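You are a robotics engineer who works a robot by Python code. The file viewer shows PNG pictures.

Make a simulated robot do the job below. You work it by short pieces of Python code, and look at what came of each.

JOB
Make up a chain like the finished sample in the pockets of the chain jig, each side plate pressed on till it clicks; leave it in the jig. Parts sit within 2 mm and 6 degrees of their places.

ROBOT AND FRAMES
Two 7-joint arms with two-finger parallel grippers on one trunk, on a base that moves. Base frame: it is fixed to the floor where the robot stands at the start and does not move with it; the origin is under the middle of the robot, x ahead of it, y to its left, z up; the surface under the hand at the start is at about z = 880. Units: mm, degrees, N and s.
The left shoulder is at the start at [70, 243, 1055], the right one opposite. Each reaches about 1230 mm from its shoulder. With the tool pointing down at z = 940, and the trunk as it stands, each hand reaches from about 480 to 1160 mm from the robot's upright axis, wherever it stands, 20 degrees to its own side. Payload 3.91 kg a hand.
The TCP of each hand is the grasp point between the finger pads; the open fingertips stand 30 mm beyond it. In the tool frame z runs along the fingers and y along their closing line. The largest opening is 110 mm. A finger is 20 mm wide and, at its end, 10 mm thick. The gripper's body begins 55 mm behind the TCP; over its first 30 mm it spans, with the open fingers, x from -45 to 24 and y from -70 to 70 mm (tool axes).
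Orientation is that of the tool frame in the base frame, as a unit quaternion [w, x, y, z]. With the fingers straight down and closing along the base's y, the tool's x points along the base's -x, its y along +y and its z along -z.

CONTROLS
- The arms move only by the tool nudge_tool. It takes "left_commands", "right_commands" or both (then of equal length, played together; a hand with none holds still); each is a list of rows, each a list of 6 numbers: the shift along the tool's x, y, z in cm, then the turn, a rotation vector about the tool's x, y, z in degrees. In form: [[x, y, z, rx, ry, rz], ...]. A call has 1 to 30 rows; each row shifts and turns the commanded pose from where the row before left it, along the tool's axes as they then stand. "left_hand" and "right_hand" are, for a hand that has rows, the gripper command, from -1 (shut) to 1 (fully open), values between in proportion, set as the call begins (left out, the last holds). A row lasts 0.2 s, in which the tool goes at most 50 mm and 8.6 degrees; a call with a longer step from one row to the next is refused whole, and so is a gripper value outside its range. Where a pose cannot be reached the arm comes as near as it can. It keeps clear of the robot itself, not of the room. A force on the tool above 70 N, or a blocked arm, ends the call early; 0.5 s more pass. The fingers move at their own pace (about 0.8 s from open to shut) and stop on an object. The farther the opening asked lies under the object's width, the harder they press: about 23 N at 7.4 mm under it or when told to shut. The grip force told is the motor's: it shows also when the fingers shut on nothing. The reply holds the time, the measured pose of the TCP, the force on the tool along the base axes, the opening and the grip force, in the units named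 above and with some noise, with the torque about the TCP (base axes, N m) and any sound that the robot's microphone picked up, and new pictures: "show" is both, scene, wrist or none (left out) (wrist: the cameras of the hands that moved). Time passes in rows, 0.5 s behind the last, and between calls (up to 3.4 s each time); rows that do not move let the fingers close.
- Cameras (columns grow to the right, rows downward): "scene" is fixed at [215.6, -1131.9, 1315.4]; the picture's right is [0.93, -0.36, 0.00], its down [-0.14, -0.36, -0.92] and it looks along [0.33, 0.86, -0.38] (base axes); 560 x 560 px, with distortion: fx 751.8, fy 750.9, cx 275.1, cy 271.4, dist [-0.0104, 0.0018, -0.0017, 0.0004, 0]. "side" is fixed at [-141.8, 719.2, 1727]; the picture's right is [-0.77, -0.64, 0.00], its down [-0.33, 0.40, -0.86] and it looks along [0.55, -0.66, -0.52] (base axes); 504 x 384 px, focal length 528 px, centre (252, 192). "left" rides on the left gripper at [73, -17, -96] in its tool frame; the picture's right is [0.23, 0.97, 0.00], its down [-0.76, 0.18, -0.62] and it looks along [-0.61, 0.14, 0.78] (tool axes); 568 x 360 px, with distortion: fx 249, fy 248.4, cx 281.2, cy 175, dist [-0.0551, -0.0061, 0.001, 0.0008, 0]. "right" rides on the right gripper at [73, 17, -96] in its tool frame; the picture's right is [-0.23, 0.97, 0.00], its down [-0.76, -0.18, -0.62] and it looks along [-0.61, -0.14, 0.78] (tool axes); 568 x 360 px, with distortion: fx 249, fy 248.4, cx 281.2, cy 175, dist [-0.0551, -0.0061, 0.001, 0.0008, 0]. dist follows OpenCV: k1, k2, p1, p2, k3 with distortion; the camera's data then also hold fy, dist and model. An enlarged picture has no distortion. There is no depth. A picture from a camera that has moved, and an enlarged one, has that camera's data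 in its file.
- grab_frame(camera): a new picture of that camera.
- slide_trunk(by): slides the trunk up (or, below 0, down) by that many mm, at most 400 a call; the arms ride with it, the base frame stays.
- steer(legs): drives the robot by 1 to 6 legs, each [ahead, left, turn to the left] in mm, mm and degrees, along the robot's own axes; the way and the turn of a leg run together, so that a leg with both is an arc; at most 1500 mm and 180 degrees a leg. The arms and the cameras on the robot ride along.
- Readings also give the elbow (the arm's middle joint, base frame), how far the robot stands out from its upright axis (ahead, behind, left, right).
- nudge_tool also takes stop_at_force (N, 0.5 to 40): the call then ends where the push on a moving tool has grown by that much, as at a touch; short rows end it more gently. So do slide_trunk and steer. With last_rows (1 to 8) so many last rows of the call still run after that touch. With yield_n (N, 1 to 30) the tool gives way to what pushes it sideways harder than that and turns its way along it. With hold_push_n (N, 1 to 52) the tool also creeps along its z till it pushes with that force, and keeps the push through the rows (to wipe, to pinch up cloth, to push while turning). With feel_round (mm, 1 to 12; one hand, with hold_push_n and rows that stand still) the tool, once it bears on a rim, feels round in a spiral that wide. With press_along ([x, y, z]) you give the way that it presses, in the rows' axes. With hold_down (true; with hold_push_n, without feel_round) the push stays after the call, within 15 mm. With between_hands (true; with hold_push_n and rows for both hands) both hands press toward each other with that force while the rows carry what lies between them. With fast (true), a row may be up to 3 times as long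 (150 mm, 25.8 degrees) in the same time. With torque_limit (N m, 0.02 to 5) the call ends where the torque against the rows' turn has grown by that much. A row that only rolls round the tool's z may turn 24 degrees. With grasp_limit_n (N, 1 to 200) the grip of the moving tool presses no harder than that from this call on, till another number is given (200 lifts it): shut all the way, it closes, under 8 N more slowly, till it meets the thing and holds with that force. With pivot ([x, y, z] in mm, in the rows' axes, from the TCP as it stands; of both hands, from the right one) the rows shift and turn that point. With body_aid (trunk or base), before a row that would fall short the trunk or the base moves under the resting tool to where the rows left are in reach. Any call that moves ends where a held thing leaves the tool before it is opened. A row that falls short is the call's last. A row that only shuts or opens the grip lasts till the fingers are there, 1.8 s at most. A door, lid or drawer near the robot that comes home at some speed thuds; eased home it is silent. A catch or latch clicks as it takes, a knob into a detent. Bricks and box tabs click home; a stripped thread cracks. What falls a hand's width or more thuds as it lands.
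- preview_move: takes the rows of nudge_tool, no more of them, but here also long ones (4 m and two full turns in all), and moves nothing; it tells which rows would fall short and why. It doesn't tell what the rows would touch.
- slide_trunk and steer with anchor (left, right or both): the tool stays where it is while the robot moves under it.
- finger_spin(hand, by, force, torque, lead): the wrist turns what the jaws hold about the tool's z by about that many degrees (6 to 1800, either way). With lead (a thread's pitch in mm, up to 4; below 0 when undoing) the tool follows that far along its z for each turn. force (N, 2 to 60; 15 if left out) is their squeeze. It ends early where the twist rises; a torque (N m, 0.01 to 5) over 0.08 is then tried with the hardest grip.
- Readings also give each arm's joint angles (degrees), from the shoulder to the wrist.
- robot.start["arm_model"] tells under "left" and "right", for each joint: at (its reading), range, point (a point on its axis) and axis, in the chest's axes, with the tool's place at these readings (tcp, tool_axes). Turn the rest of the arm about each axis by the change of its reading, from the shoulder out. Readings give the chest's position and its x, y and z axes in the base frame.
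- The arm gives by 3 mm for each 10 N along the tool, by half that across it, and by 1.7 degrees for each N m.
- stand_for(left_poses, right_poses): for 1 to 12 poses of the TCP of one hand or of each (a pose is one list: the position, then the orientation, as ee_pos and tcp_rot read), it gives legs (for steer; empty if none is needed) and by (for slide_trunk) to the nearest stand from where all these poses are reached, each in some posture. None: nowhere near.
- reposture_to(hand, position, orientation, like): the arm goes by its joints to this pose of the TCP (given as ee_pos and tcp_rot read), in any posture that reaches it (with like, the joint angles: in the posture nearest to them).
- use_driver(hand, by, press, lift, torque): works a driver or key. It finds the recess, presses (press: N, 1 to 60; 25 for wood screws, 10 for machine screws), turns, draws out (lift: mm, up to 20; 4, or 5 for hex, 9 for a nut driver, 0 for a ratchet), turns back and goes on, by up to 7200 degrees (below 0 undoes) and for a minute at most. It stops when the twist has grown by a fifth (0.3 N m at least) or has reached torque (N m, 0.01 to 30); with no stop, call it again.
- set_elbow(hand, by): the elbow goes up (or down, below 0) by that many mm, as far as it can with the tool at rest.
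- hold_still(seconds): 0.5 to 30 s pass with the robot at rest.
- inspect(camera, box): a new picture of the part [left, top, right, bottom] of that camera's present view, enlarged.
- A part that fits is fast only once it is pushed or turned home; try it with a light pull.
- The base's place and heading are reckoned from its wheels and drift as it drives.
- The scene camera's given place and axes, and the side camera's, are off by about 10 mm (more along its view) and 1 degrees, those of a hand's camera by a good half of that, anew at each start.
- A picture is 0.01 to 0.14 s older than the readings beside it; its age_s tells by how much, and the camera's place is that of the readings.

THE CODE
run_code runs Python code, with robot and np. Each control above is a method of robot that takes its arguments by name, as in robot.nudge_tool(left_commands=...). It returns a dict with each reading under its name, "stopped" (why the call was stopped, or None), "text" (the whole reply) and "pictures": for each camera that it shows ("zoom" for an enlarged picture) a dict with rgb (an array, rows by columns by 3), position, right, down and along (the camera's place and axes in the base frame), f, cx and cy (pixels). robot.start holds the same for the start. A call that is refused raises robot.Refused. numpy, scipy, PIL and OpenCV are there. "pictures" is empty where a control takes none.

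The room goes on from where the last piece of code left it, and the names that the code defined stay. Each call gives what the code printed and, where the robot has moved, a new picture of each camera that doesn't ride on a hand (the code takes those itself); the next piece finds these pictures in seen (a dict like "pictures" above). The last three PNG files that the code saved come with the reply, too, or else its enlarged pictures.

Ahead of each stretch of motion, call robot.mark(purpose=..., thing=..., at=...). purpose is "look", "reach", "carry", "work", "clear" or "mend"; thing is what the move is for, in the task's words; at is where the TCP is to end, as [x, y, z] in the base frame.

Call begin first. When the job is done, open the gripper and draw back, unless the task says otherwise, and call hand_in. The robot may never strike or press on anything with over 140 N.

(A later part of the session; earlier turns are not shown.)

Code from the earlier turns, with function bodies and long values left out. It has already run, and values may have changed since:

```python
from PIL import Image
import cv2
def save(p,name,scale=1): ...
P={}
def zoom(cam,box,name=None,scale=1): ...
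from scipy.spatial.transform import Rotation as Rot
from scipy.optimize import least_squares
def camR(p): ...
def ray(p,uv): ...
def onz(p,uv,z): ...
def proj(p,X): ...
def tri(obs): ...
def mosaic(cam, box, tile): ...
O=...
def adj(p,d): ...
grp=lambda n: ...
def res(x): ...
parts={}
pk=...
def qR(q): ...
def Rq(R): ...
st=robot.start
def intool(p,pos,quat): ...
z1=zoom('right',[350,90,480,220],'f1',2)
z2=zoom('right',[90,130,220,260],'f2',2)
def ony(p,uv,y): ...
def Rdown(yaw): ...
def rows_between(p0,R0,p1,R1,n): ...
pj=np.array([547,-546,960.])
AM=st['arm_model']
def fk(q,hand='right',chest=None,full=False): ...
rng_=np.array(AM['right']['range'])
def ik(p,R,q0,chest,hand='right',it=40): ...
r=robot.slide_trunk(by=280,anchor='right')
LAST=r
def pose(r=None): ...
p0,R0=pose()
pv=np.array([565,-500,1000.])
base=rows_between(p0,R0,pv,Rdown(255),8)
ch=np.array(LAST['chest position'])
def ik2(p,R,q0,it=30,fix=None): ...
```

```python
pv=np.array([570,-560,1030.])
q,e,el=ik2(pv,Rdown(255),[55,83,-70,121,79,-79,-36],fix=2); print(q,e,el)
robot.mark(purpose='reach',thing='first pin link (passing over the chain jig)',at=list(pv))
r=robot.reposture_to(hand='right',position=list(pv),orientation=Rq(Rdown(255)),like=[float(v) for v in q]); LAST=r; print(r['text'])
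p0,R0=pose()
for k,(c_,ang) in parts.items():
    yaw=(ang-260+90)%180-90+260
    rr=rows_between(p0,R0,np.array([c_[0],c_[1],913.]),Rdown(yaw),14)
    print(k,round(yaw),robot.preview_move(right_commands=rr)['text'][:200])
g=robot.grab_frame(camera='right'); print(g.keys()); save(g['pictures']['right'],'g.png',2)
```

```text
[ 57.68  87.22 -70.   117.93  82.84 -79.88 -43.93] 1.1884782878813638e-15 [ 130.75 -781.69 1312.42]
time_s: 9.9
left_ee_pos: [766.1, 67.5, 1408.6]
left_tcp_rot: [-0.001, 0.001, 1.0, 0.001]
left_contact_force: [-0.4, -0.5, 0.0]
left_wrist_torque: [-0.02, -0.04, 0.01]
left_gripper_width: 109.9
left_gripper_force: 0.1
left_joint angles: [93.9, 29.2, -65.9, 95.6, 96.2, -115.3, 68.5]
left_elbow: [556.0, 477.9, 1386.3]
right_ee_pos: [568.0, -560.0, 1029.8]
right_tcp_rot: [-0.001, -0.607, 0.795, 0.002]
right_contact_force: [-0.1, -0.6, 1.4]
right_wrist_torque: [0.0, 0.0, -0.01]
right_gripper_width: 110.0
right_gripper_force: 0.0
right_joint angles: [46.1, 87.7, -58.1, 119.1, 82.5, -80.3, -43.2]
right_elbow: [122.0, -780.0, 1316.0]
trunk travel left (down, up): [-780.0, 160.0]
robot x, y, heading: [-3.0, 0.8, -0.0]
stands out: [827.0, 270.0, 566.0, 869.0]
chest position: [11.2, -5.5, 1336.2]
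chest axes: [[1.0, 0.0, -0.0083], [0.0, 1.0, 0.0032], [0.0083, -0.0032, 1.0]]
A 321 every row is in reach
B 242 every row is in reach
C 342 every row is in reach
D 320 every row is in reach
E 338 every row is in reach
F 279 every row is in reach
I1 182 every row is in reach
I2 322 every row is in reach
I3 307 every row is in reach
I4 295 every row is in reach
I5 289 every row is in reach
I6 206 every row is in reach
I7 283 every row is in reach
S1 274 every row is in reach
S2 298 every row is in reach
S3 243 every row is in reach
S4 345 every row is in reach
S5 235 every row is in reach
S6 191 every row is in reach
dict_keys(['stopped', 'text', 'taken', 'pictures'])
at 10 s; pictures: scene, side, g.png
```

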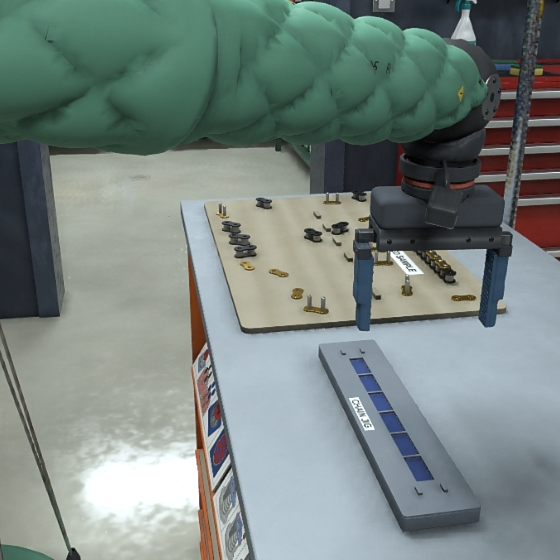

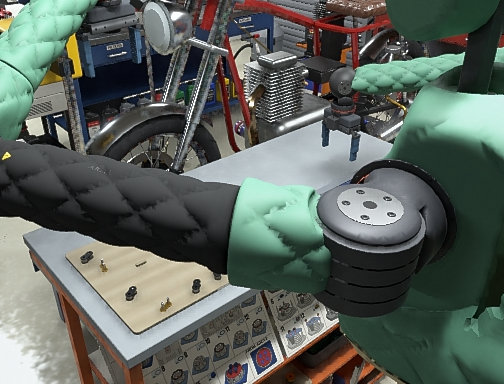

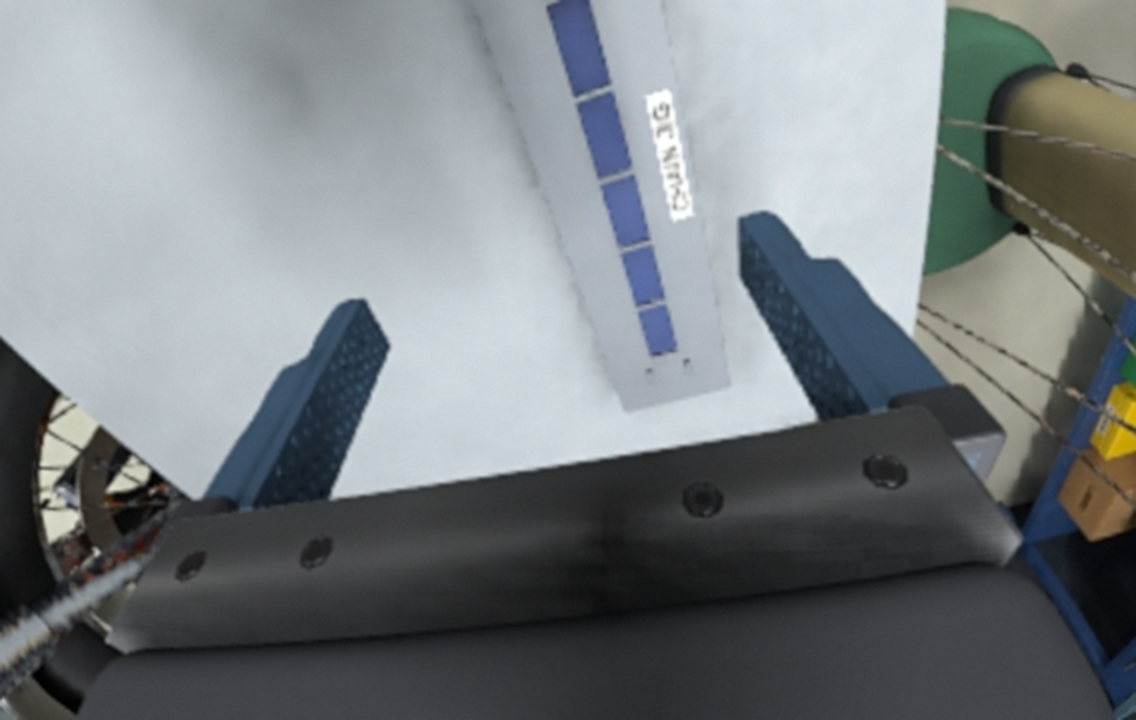

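```python
print(g['text'],g['taken'])
pp=np.array([robot.grab_frame(camera='right')['pictures']['right']['position'] for i in range(6)]); print(pp)
P['R1']=mosaic('right',[255,0,400,200],(94,60)); print(P['R1']['rgb'].shape,P['R1']['f'])
print([t['position'] for t in P['R1']['tiles']][:4])
save(P['R1'],'R1.png')
P['S1']=mosaic('scene',[340,250,510,344],(94,94)); save(P['S1'],'S1.png')
RD={'R1':LAST,'S1':LAST,'R0':st}
```

```text
taken 
[[ 534.2 -624.8 1125.9]
 [ 534.2 -624.8 1125.9]
 [ 534.2 -624.8 1125.9]
 [ 534.2 -624.8 1125.9]
 [ 534.2 -624.8 1125.9]
 [ 534.2 -624.8 1125.9]]
(1203, 913, 3) 1429.1
[array([ 534.2, -624.8, 1125.9]), array([ 534.2, -624.8, 1125.9]), array([ 534.2, -624.8, 1125.9]), array([ 534.2, -624.8, 1125.9])]
at 10 s; pictures: R1.png, S1.png
```

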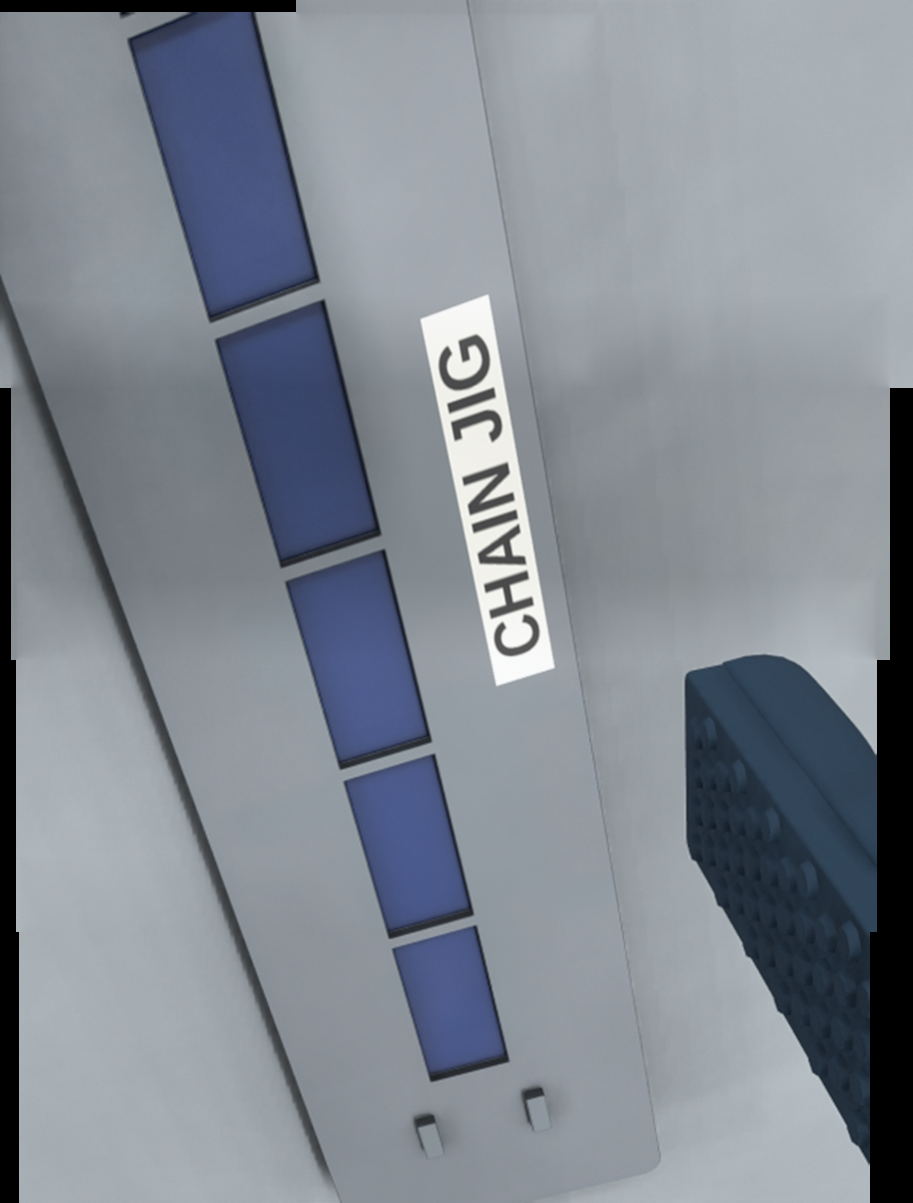

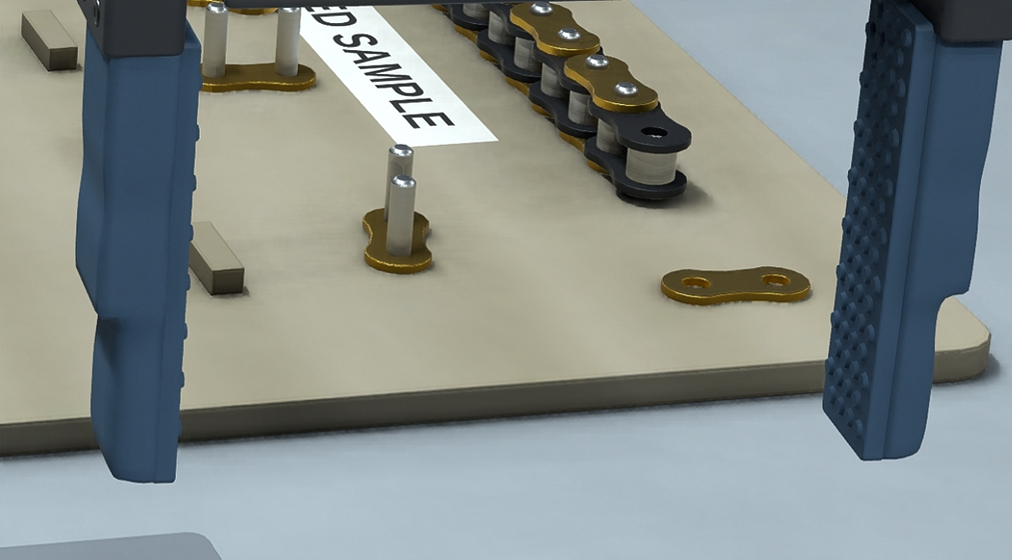

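```python
CMD=[pv.copy(),Rdown(255)]
LOG=[]
def yawof(R): return np.degrees(np.arctan2(R[1,0],R[0,0]))%360
def tilt(R): return np.degrees(R[:2,2])
def gcmd(w): return float(np.clip(w/55-1,-1,1))
def poses_to_rows(ps,p,R):
    rows=[]
    for pn,Rn in ps:
        rows.append([float(v) for v in list(R.T@(pn-p)/10)+list(np.degrees(Rot.from_matrix(R.T@Rn).as_rotvec()))]); p,R=pn,Rn
    return rows
def plan(p1,R1,up=0,down=0,zs=None,vmax=42,wmax=8.0,nmin=2):
    # flowing path: rise first, cross at height zs, come down last
    p0,R0=CMD; p1=np.array(p1,float)
    if zs is None: ctrl=[p0,p1]
    else: ctrl=[p0,np.r_[p0[:2],max(zs,p0[2])],np.r_[p1[:2],max(zs,p1[2])],p1]
    pts=[ctrl[0]]
    for i in range(1,len(ctrl)-1):
        a_,b_,c_=ctrl[i-1],ctrl[i],ctrl[i+1]; la,lc=np.linalg.norm(a_-b_),np.linalg.norm(c_-b_)
        if la<1e-6 or lc<1e-6: pts.append(b_); continue
        ra=min(la*0.45,30 if i>1 else max(la-up,0)); rc=min(lc*0.45,30 if i<len(ctrl)-2 else max(lc-down,0))
        s0,s1=b_+(a_-b_)*ra/la,b_+(c_-b_)*rc/lc
        for t in np.linspace(0,1,8): pts.append((1-t)**2*s0+2*t*(1-t)*b_+t*t*s1)
    pts.append(ctrl[-1]); pts=np.array(pts)
    seg=np.linalg.norm(np.diff(pts,axis=0),axis=1); S=np.r_[0,np.cumsum(seg)]
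    dense=np.stack([np.interp(np.linspace(0,S[-1],600),S,pts[:,k]) for k in range(3)],1)
    rv=Rot.from_matrix(R0.T@R1).as_rotvec(); ang=np.degrees(np.linalg.norm(rv))
    h=np.r_[0,np.cumsum(np.linalg.norm(np.diff(dense[:,:2],axis=0),axis=1))]
    fr=h/h[-1] if (zs is not None and h[-1]>5) else np.linspace(0,1,600)
    s=np.linspace(0,S[-1],600); v=np.minimum(vmax,np.sqrt(2*14*np.minimum(s,S[-1]-s)+25))
    if zs is not None:
        vert=np.abs(np.diff(dense[:,2],prepend=dense[0,2]))>0.5*S[-1]/599; v=np.where(vert,np.minimum(v,20),v)
    dt=np.maximum(np.diff(s)/v[1:],np.diff(fr)*ang/wmax)+1e-9; T=np.r_[0,np.cumsum(dt)]
    n=max(nmin,int(np.ceil(T[-1]))); ps=[]
    for t in np.linspace(0,T[-1],n+1)[1:]:
        ps.append((np.array([np.interp(t,T,dense[:,k]) for k in range(3)]),R0@Rot.from_rotvec(rv*np.interp(t,T,fr)).as_matrix()))
    return ps
def report(r):
    p,R=pose(r)
    print('t',r['time_s'],'pos',p,'err',p-CMD[0],'yaw %.2f'%yawof(R),'tilt',tilt(R),'F',r['right_contact_force'],'T',r['right_wrist_torque'],'w',r['right_gripper_width'],'gf',r['right_gripper_force'],'stop',r['stopped'])
    std=('time_s','left_','right_','trunk travel','robot x','stands out','chest')
    for l in r['text'].split('\n'):
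        if not l.startswith(std) or 'mean' in l: print('   >',l)
def run(ps,w=None,**kw):
    global LAST
    rows=poses_to_rows(ps,*CMD)
    if w is not None: kw['right_hand']=gcmd(w)
    assert len(rows)<=30,len(rows)
    r=robot.nudge_tool(right_commands=rows,**kw); LAST=r
    CMD[0],CMD[1]=ps[-1][0].copy(),ps[-1][1].copy()
    LOG.append((CMD[0].copy(),CMD[1].copy(),r)); report(r)
    return r
cA,aA=parts['A']; tgt=[cA[0],cA[1],956]
robot.mark(purpose='reach',thing='first pin link',at=tgt)
ps=plan(tgt,Rdown(321)); print(len(ps))
r=run(ps,w=32)
print(r['right_joint angles'])
g=robot.grab_frame(camera='right'); save(g['pictures']['right'],'g.png',2)
```

```text
11
t 12.8 pos [ 581.2 -279.6  958. ] err [-0.22  1.84  2.  ] yaw 321.21 tilt [ 0.11 -0.04] F [0.1, 0.7, 0.4] T [0.01, -0.01, 0.01] w 32.6 gf 0.0 stop None
   > right joints allow a turn about the tool's z of: [260.0, -90.0]
[49.1, 61.1, -65.9, 126.8, 66.9, -90.9, -79.9]
at 13 s; pictures: scene, side, g.png
```

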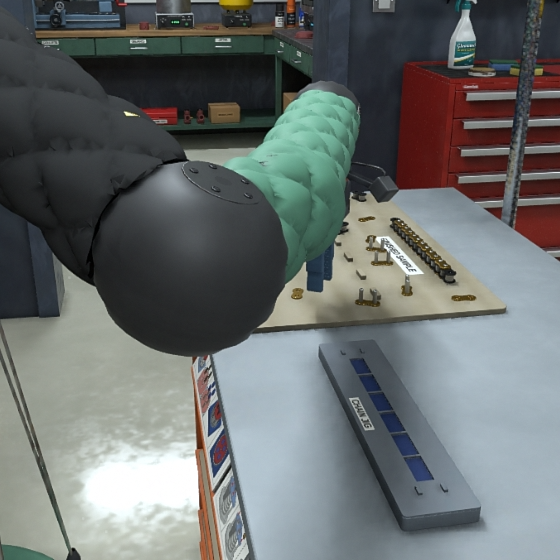

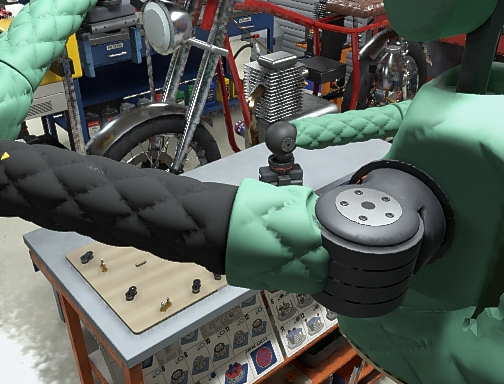

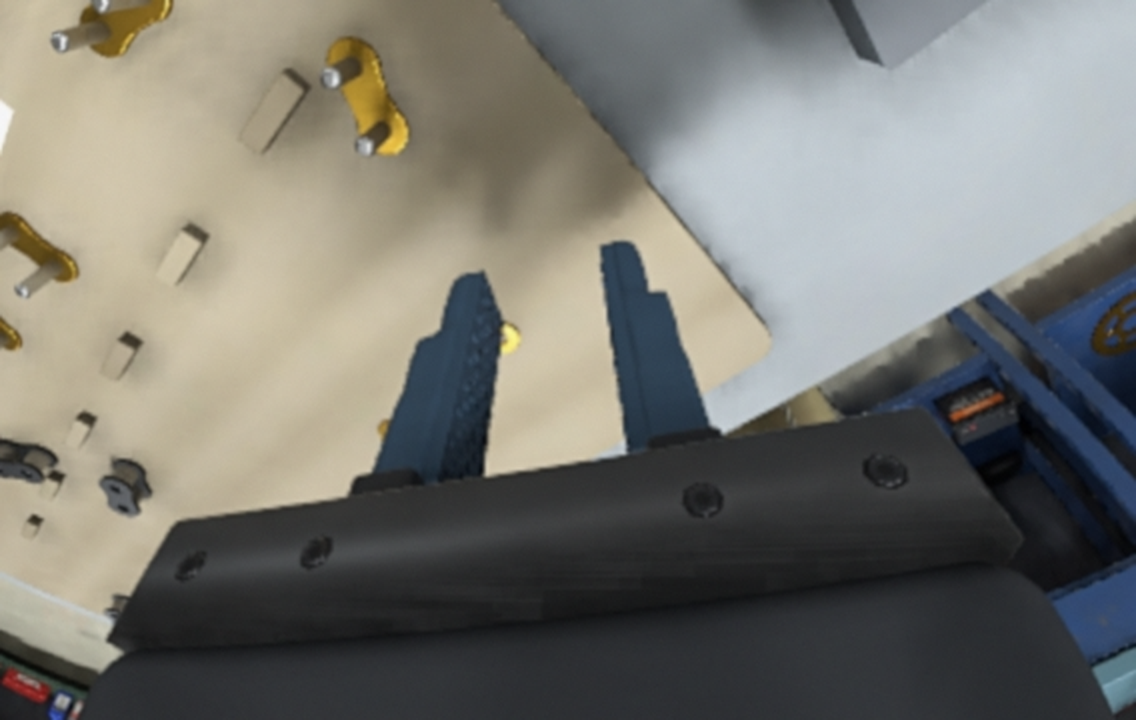

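```python
print(r['text'])
P['R2']=mosaic('right',[0,0,345,265],(142,90)); RD['R2']=LAST; save(P['R2'],'R2.png')
P['S2']=mosaic('scene',[270,180,515,340],(94,94)); RD['S2']=LAST; save(P['S2'],'S2.png')
print(P['R2']['rgb'].shape)
```

```text
time_s: 12.8
left_ee_pos: [766.0, 67.3, 1408.7]
left_tcp_rot: [-0.001, 0.001, 1.0, 0.002]
left_contact_force: [0.1, -0.3, -0.5]
left_wrist_torque: [-0.01, 0.0, -0.04]
left_gripper_width: 109.9
left_gripper_force: 0.1
left_joint angles: [94.0, 29.0, -65.9, 95.7, 96.2, -115.4, 68.7]
left_elbow: [558.1, 477.1, 1388.3]
right_ee_pos: [581.2, -279.6, 958.0]
right_tcp_rot: [0.0, 0.943, -0.332, 0.001]
right_contact_force: [0.1, 0.7, 0.4]
right_wrist_torque: [0.01, -0.01, 0.01]
right_gripper_width: 32.6
right_gripper_force: 0.0
right_joint angles: [49.1, 61.1, -65.9, 126.8, 66.9, -90.9, -79.9]
right_elbow: [298.7, -699.6, 1157.2]
right joints allow a turn about the tool's z of: [260.0, -90.0]
trunk travel left (down, up): [-783.0, 157.0]
robot x, y, heading: [-3.0, 0.8, -0.0]
stands out: [827.0, 270.0, 567.0, 791.0]
chest position: [11.5, -2.3, 1336.8]
chest axes: [[1.0, 0.0001, -0.0093], [-0.0001, 1.0, 0.002], [0.0093, -0.002, 1.0]]
(1219, 1578, 3)
at 13 s; pictures: R2.png, S2.png
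```

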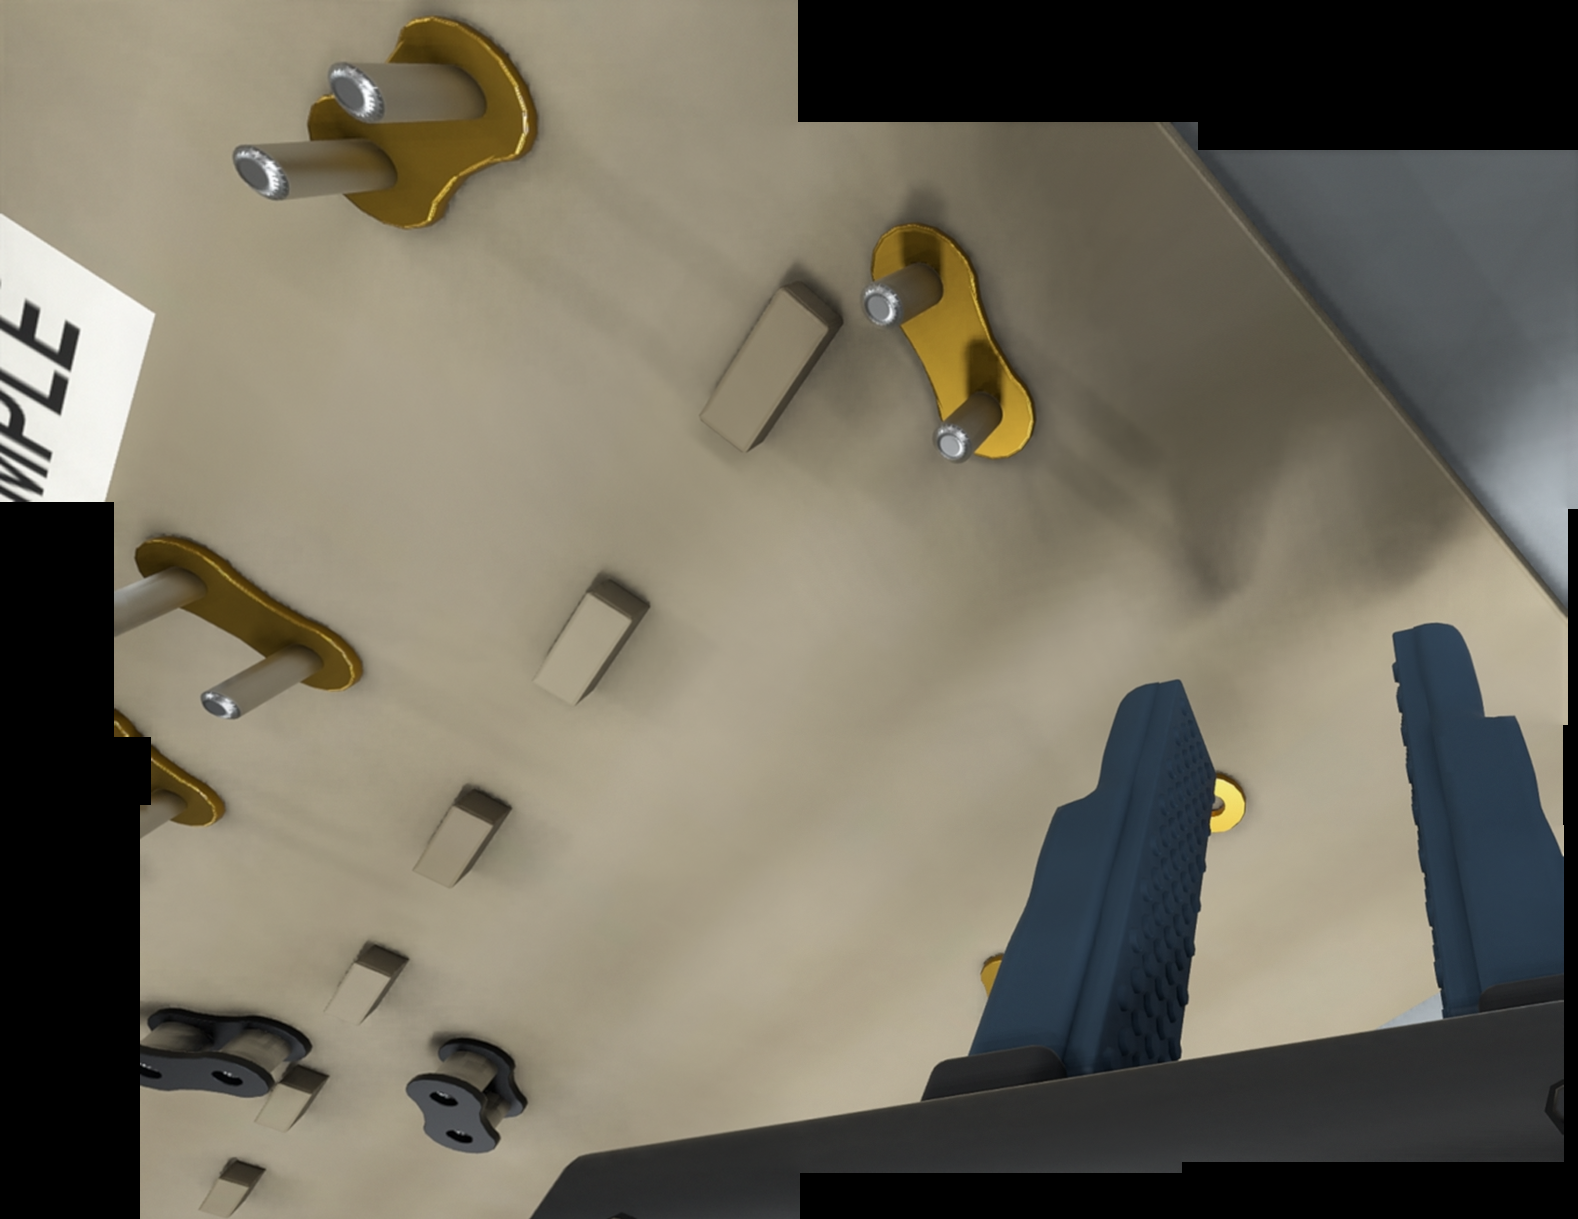

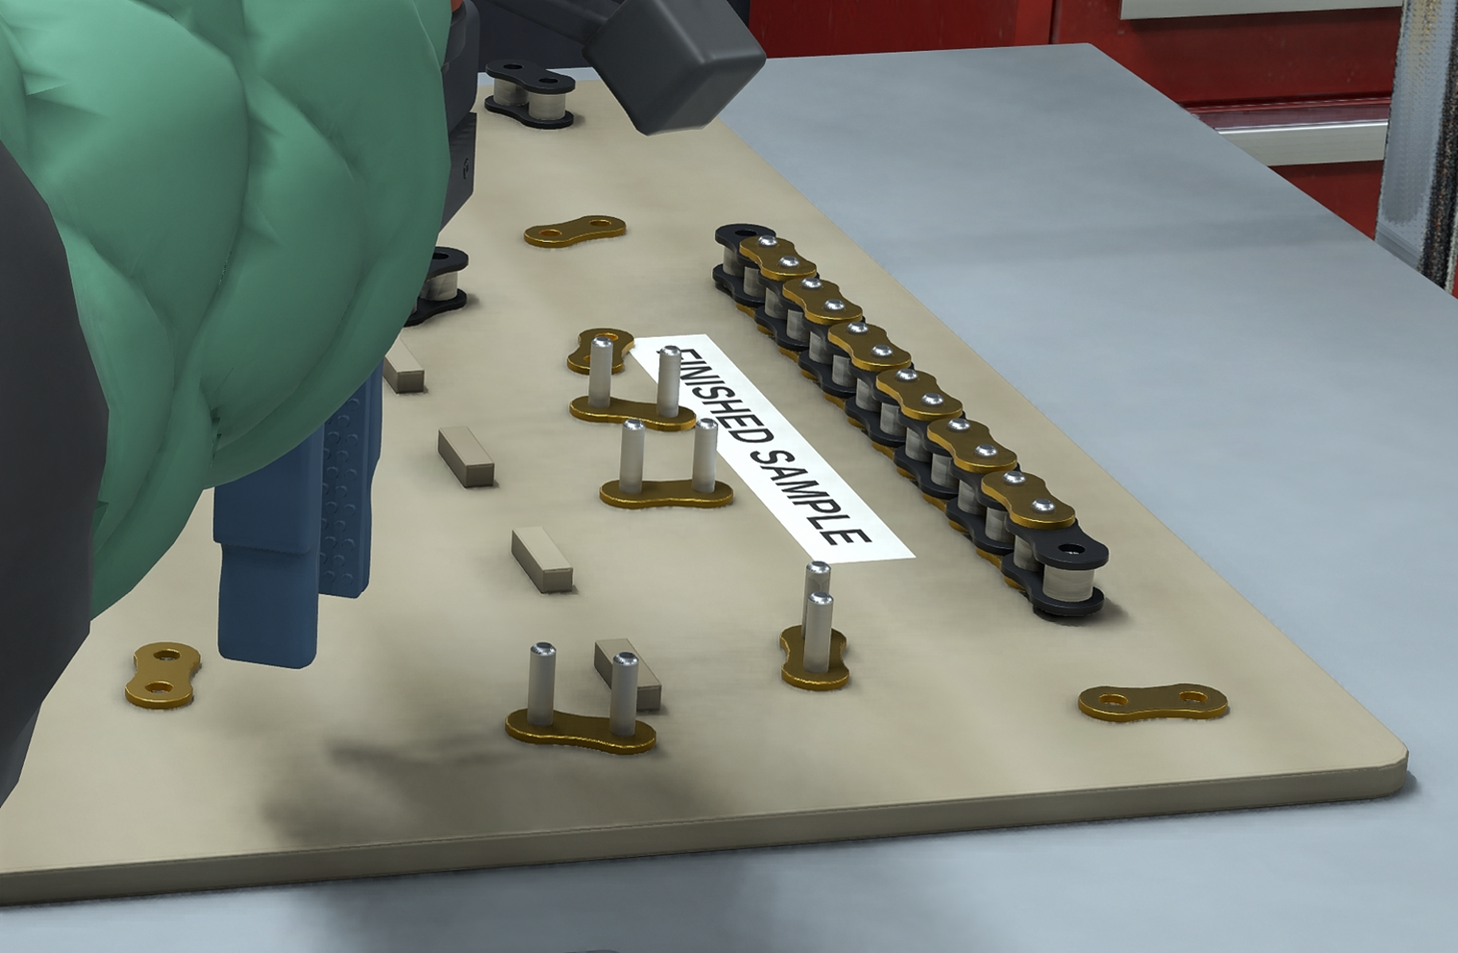

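```python
for k in('R0','R1','R2'):
    t_=intool(P[k],RD[k]['right_ee_pos'],RD[k]['right_tcp_rot']); print(k,t_['position'],np.round(camR(t_).T.ravel(),4).tolist())
ts=[intool(P[k],RD[k]['right_ee_pos'],RD[k]['right_tcp_rot']) for k in('R0','R1','R2')]
MNT_R=Rot.from_matrix([camR(t_) for t_ in ts]).mean().as_matrix(); MNT_p=np.mean([t_['position'] for t_ in ts],0)
print(MNT_R,MNT_p)
O['A1'].pop('R0',None); O['A1']['R0']=(1237,48)
O['An0']=dict(S2=(543,647),R2=(951,445)); O['An1']=dict(S2=(625,656),R2=(879,305))
O['B1']['R2']=(347,91);O['B0']['R2']=(250,170);O['C0']['R2']=(216,705)
O['K5']['R2']=(766,368);O['K4']['R2']=(584,648);O['K3']['R2']=(454,848)
O['I51']['R2']=(443,1098);O['I50']['R2']=(459,1135);O['I60']['R2']=(228,1077)
O['N1']['R1']=(430,1140);O['N0']['R1']=(538,1113)
O['Z0']=dict(SB=(1361,557),DB=(944,215),L0=(394,90),R0=(1224,464),R2=(155,314))
O['Z1']=dict(DB=(912,194),L0=(408,186),R0=(1192,518))
O['Y0']=dict(SJ=(231,404),R1=(554,668));O['Y1']=dict(SJ=(286,399),R1=(497,685));O['Y2']=dict(SJ=(386,591),R1=(421,319));O['Y3']=dict(SJ=(327,597),R1=(489,295))
# pocket corners: (pocket, sx(+1 = +x side), sy(+1 = +y end))
JO=[]
for i,q in enumerate(pk):
    for uv,(sx,sy) in zip(q,[(-1,1),(1,1),(1,-1),(-1,-1)]): JO.append(('SJ',i,sx,sy,uv))
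r1={4:[(128,39),None,(319,281),(210,322)],3:[(216,339),(325,299),(381,534),(280,568)],2:[(286,582),(385,549),(432,741),(340,769)],1:[(344,782),(435,754),(474,914),(389,938)],0:[(392,949),(477,925),(509,1061),(430,1081)]}
for i,q in r1.items():
    for uv,(sx,sy) in zip(q,[(1,-1),(-1,-1),(-1,1),(1,1)]):
        if uv: JO.append(('R1',i,sx,sy,uv))
JO.append(('R0',5,1,-1,(176,167)));JO.append(('R0',5,1,1,(270,160)))
P['f1']=z1;P['f2']=z2;RD['f1']=st;RD['f2']=st
FO=[('f1',1,1,(153.5,59)),('f1',-1,1,(155,140)),('f2',1,-1,(365.5,55)),('f2',-1,-1,(402,119)),('R1',1,1,(686,674)),('R1',-1,1,(690,856)),('R2',1,-1,(1182,680)),('R2',-1,-1,(1216,780)),('R2',1,1,(1393,633)),
    ('S1',1,1,(174,482)),('S1',1,-1,(863,460)),('S1',-1,-1,(823,410))]
def toolof(p):
    R=camR(p)@MNT_R.T; U,_,V=np.linalg.svd(R); R=U@V
    return p['position']-R@MNT_p,R
def handcam(p,he,dv=None):
    # corrected hand camera (he: mount correction in tool frame; dv: pose noise of this view)
    pt,Rt=toolof(p)
    if dv is not None: pt=pt+dv[:3]; Rt=Rot.from_rotvec(np.radians(dv[3:])).as_matrix()@Rt
    Rc=Rt@Rot.from_rotvec(np.radians(he[3:])).as_matrix()@MNT_R
    q=dict(p); q['position']=pt+Rt@(MNT_p+he[:3]); q['right'],q['down'],q['along']=Rc.T; q['tp']=pt;q['tR']=Rt
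    return q
def jigpt(J,i,u,v,dz=0):
    # J: x,y,z,ang ; i: pocket index (0 = +y end); u across (+x side), v along (+y)
    a_=np.radians(J[3]); e=np.array([np.cos(a_),np.sin(a_),0]); n=np.array([np.sin(a_),-np.cos(a_),0])
    return np.array(J[:3])+e*((2.5-i)*38.1+v)+n*u+[0,0,dz]
names=list(O); views=['R0','R1','R2']
def unpack(x):
    D=x[:18].reshape(3,6); he=x[18:24]; dv=x[24:42].reshape(3,6); J=x[42:46]; dims=x[46:51]; X=x[51:].reshape(-1,3)
    cams={c:adj(P[c],D[0]) for c in('SB','SJ','S1','S2')}; cams['DB']=adj(P['DB'],D[1]); cams['L0']=adj(P['L0'],D[2])
    for i,v in enumerate(views): cams[v]=handcam(P[v],he,dv[i])
    for v in('f1','f2'): cams[v]=handcam(P[v],he,dv[0])
    return D,he,dv,J,dims,X,cams
def res(x):
    D,he,dv,J,dims,X,cams=unpack(x); r=[]
    for n,Xn in zip(names,X):
        for c,uv in O[n].items(): r+=list((proj(cams[c],Xn)[0]-uv)/(2.0 if n[0] in'KN' else 1.0))
    for c,i,sx,sy,uv in JO: r+=list(proj(cams[c],jigpt(J,i,sx*dims[0]/2,sy*dims[1]/2))[0]-uv)
    for c,sx,sy,uv in FO:
        hc=cams['R1'] if c=='S1' else cams[c]; w=RD[c]['right_gripper_width']
        r+=list((proj(cams[c],hc['tp']+hc['tR']@np.array([sx*dims[2],sy*(w/2+dims[3]),30]))[0]-uv)/2.5)
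    for g in('pin','I','S','K','N','Z'):
        z=np.array([Xn[2] for n,Xn in zip(names,X) if grp(n)==g]); r+=list((z-z.mean())/0.15)
    r+=[(Xn[2]-J[2])/0.3 for n,Xn in zip(names,X) if n[0]=='Y']
    XX=dict(zip(names,X)); r.append((np.linalg.norm(XX['M00']-XX['M11'])-11*19.05*dims[4])/0.2); r.append((dims[4]-1)/0.0005)
    for i,(sp,sr) in enumerate([(7,.6),(7,.6),(3,.5)]): r+=list(D[i,:3]/sp)+list(D[i,3:]/sr)
    r+=list(he[:3]/3)+list(he[3:]/0.5)
    for d in dv: r+=list(d[:3]/0.4)+list(d[3:]/0.1)
    r.append(dims[3]/0.5)
    return np.array(r)
X0=np.array([tri([(P[c],uv) for c,uv in O[n].items()])[0] for n in names])
s=least_squares(res,np.r_[np.zeros(42),[547,-546,891,80.1],[16.5,35.5,9.75,0,1],X0.ravel()],loss='soft_l1')
D,HE,dv,JIG,dims,X,cams=unpack(s.x); XX=dict(zip(names,X))
print('rms',np.sqrt(np.mean(s.fun**2)),np.sort(np.abs(s.fun))[-10:]);print(D);print('he',HE);print(dv);print(JIG,dims)
cov=np.linalg.inv(s.jac.T@s.jac); print('sd he',np.sqrt(np.diag(cov))[18:24],'sd J',np.sqrt(np.diag(cov))[42:51])
for k in ['An']+list('ABCDEF')+['I%d'%i for i in range(1,8)]+['S%d'%i for i in range(1,7)]:
    a0,a1=XX[k+'0'],XX[k+'1']; d=a1-a0; parts[k]=((a0+a1)/2,np.degrees(np.arctan2(d[1],d[0])))
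    print(k,parts[k][0],round(parts[k][1],1),round(np.linalg.norm(d[:2]),2))
print(XX['Z0'],XX['K5'],XX['N0'])
```

```text
R0 [ 72.51  17.2  -96.65] [-0.2272, 0.9738, -0.0003, -0.7629, -0.1782, -0.6214, -0.6051, -0.141, 0.7835]
R1 [ 71.33  15.96 -96.09] [-0.226, 0.9742, 0.0009, -0.764, -0.1767, -0.6207, -0.6045, -0.141, 0.784]
R2 [ 72.59  17.56 -94.67] [-0.2284, 0.9735, -0.0018, -0.7617, -0.1799, -0.6224, -0.6064, -0.1407, 0.7828]
[[-0.23 -0.76 -0.61]
 [ 0.97 -0.18 -0.14]
 [-0.   -0.62  0.78]] [ 72.14  16.91 -95.8 ]
rms 3.9432631434674077 [ 1.81  1.83  1.98  1.99  2.01  2.09  3.28  3.34  6.13 97.36]
[[-3.45 13.92  3.75  0.23 -0.37  0.91]
 [-1.69 -1.07  1.98  0.09 -0.14 -0.1 ]
 [-4.13 -3.02  5.21 -0.07 -0.71  0.41]]
he [ 3.95  3.67 -1.98 -0.42 -0.45  0.17]
[[-0.17  0.03  0.2   0.09  0.06  0.02]
 [ 0.63 -0.02 -0.12  0.05  0.01  0.01]
 [-0.13  0.01 -0.14  0.07 -0.01 -0.33]]
[ 544.02 -542.69  897.73   80.05] [16.6  35.54  9.97  0.91  1.  ]
sd he [0.38 0.37 0.46 0.1  0.1  0.13] sd J [0.48 0.38 0.5  0.12 0.06 0.07 0.19 0.18 0.  ]
An [ 652.49 -283.4   910.17] -36.9 19.25
A [ 577.44 -280.58  910.17] -39.2 19.08
B [ 724.49 -264.07  910.16] -118.2 19.07
C [ 740.28 -157.78  910.16] -17.6 18.84
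D [ 759.06 -101.22  910.17] -40.1 18.94
E [797.24 159.55 910.19] -22.5 19.21
F [574.93 156.08 910.11] -81.4 19.02
I1 [551.21 -53.97 903.3 ] 1.6 19.78
I2 [558.99   2.43 903.28] -37.9 19.09
I3 [565.28  67.64 903.29] -53.3 19.88
I4 [664.4  181.73 903.3 ] -64.9 19.27
I5 [682.49 -18.53 903.31] -71.2 19.03
I6 [740.66  -0.34 903.34] 26.4 19.09
I7 [857.44 165.58 903.32] -76.9 19.28
S1 [539.87 -98.56 891.58] -85.8 18.64
S2 [ 574.79 -142.04  891.57] -62.4 19.0
S3 [ 573.72 -222.17  891.59] -117.2 19.03
S4 [ 785.74 -314.07  891.67] -14.8 19.39
S5 [773.4  -53.72 891.59] -125.2 18.8
S6 [814.99  46.05 891.62] 10.7 19.52
[ 755.13 -210.85  889.73] [ 674.36 -264.19  896.01] [ 554.44 -415.79  900.49]
at 13 s; pictures: none, as the robot has not moved
```

```python
for n,Xn in XX.items():
    for c,uv in O[n].items():
        e=proj(cams[c],Xn)[0]-uv
        if np.abs(e).max()>1.8: print(n,c,e)
for c,i,sx,sy,uv in JO:
    e=proj(cams[c],jigpt(JIG,i,sx*dims[0]/2,sy*dims[1]/2))[0]-uv
    if np.abs(e).max()>1.5: print(c,i,sx,sy,e)
for c,sx,sy,uv in FO:
    hc=cams['R1'] if c=='S1' else cams[c]; w=RD[c]['right_gripper_width']
    print(c,sx,sy,proj(cams[c],hc['tp']+hc['tR']@np.array([sx*dims[2],sy*(w/2+dims[3]),30]))[0]-uv)
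print(intool(st['pictures']['right'],st['right_ee_pos'],st['right_tcp_rot'])['position'] if 'right' in st['pictures'] else st['pictures'].keys())
for k in('R0','R1','R2'): print(k,toolof(P[k])[0],RD[k]['right_ee_pos'],tilt(toolof(P[k])[1]),yawof(toolof(P[k])[1]))
print(P['r0']['position'],P['R0']['position'],P['f1']['position'],g['pictures']['right']['position'],P['R2']['position'])
```

```text
B0 R0 [0.61 1.98]
I10 DB [0.46 2.01]
I11 DB [-0.32 -2.09]
K4 DB [2.52 0.02]
K5 DB [2.36 0.02]
K5 R0 [-2.33  0.85]
Z0 SB [-97.36   6.13]
Z0 R2 [-3.28 -0.13]
f1 1 1 [-0.03  0.31]
f1 -1 1 [-0.54  0.49]
f2 1 -1 [0.09 0.41]
f2 -1 -1 [1.58 2.07]
R1 1 1 [ 0.57 -0.81]
R1 -1 1 [-1.25 -4.57]
R2 1 -1 [-2.73  0.1 ]
R2 -1 -1 [ 1.16 -0.59]
R2 1 1 [0.36 0.59]
S1 1 1 [-0.11 -0.66]
S1 1 -1 [-0.5   0.04]
S1 -1 -1 [-1.94 -4.19]
[ 72.51  17.2  -96.65]
R0 [ 594.12 -638.21 1212.93] [594.5, -638.5, 1212.1] [ 0.1 -0. ] 179.99887555583535
R1 [ 569.11 -559.57 1030.01] [568.0, -560.0, 1029.8] [-0.19  0.03] 254.79469504063354
R2 [ 581.03 -280.33  956.96] [581.2, -279.6, 958.0] [ 0.   -0.04] 321.1405863858628
[ 521.8 -621.3 1308.6] [ 521.8 -621.3 1308.6] [ 521.8 -621.3 1308.6] [ 626.6 -338.7 1052.8] [ 626.6 -338.7 1052.8]
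at 13 s; pictures: none, as the robot has not moved
```

```python
O['Z0']['SB']=(1264,563); O['Z1']['SB']=(1361,557)
s=least_squares(res,s.x,loss='soft_l1')
D,HE,dv,JIG,dims,X,cams=unpack(s.x); XX=dict(zip(names,X))
print('rms',np.sqrt(np.mean(s.fun**2)),np.sort(np.abs(s.fun))[-6:]);print(D);print('he',HE);print(dv);print(JIG,dims)
for k in ['An']+list('ABCDEF')+['I%d'%i for i in range(1,8)]+['S%d'%i for i in range(1,7)]:
    a0,a1=XX[k+'0'],XX[k+'1']; d=a1-a0; parts[k]=((a0+a1)/2,np.degrees(np.arctan2(d[1],d[0])))
print(parts['An'],parts['I1'],parts['S1'],XX['Z0'],XX['K5'],XX['N0'])
from scipy import ndimage as ndi
def ortho(p,c,yaw,size=(50,30),k=16):
    # top view of the plane z=c[2]; picture's right = direction yaw, up = its left
    a_=np.radians(yaw); e=np.array([np.cos(a_),np.sin(a_),0]); n=np.array([-np.sin(a_),np.cos(a_),0])
    W,H=int(size[0]*k),int(size[1]*k); u,v=np.meshgrid((np.arange(W)-W/2)/k,-(np.arange(H)-H/2)/k)
    uv=proj(p,np.array(c)+u.reshape(-1,1)*e+v.reshape(-1,1)*n).astype(np.float32).reshape(H,W,2)
    return cv2.remap(p['rgb'].astype(np.uint8),uv[...,0],uv[...,1],cv2.INTER_CUBIC)
def grid(im,k=16,step=5):
    im=im.copy();H,W=im.shape[:2]
    for i in range(-10,11):
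        x=int(W/2+i*step*k);y=int(H/2+i*step*k)
        for j in range(-10,11): cv2.drawMarker(im,(x,int(H/2+j*step*k)),(255,0,0) if i and j else (0,255,0),cv2.MARKER_CROSS,7,1)
    return im
c_,a_=parts['An']; ims=[grid(ortho(cams['R2'],[c_[0],c_[1],parts['S1'][0][2]],a_)),grid(ortho(cams['R2'],c_,a_))]
c_,a_=parts['S6']; ims2=[grid(ortho(cams['L0'],c_,a_))]
c_,a_=parts['I6']; ims2+=[grid(ortho(cams['L0'],c_,a_))]
Image.fromarray(np.vstack([np.hstack(ims),np.hstack(ims2)])).save('o.png')
```

```text
rms 0.5391277715385866 [1.93 1.96 1.99 2.01 2.09 3.32]
[[-3.46 13.9   3.77  0.23 -0.38  0.91]
 [-1.69 -1.14  2.17  0.09 -0.13 -0.1 ]
 [-4.08 -3.06  5.27 -0.07 -0.7   0.4 ]]
he [ 3.96  3.66 -1.96 -0.42 -0.46  0.17]
[[-0.17  0.03  0.19  0.09  0.06  0.02]
 [ 0.63 -0.03 -0.1   0.05  0.01  0.01]
 [-0.13  0.02 -0.14  0.07 -0.   -0.33]]
[ 544.03 -542.69  897.74   80.05] [16.6  35.54  9.97  0.9   1.  ]
(array([ 652.48, -283.4 ,  910.19]), np.float64(-36.90037300243618)) (array([551.18, -54.01, 903.32]), np.float64(1.6522079724104743)) (array([539.84, -98.6 , 891.6 ]), np.float64(-85.84133834133054)) [ 755.   -210.89  889.63] [ 674.34 -264.2   896.03] [ 554.42 -415.81  900.51]
at 13 s; pictures: o.png
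```

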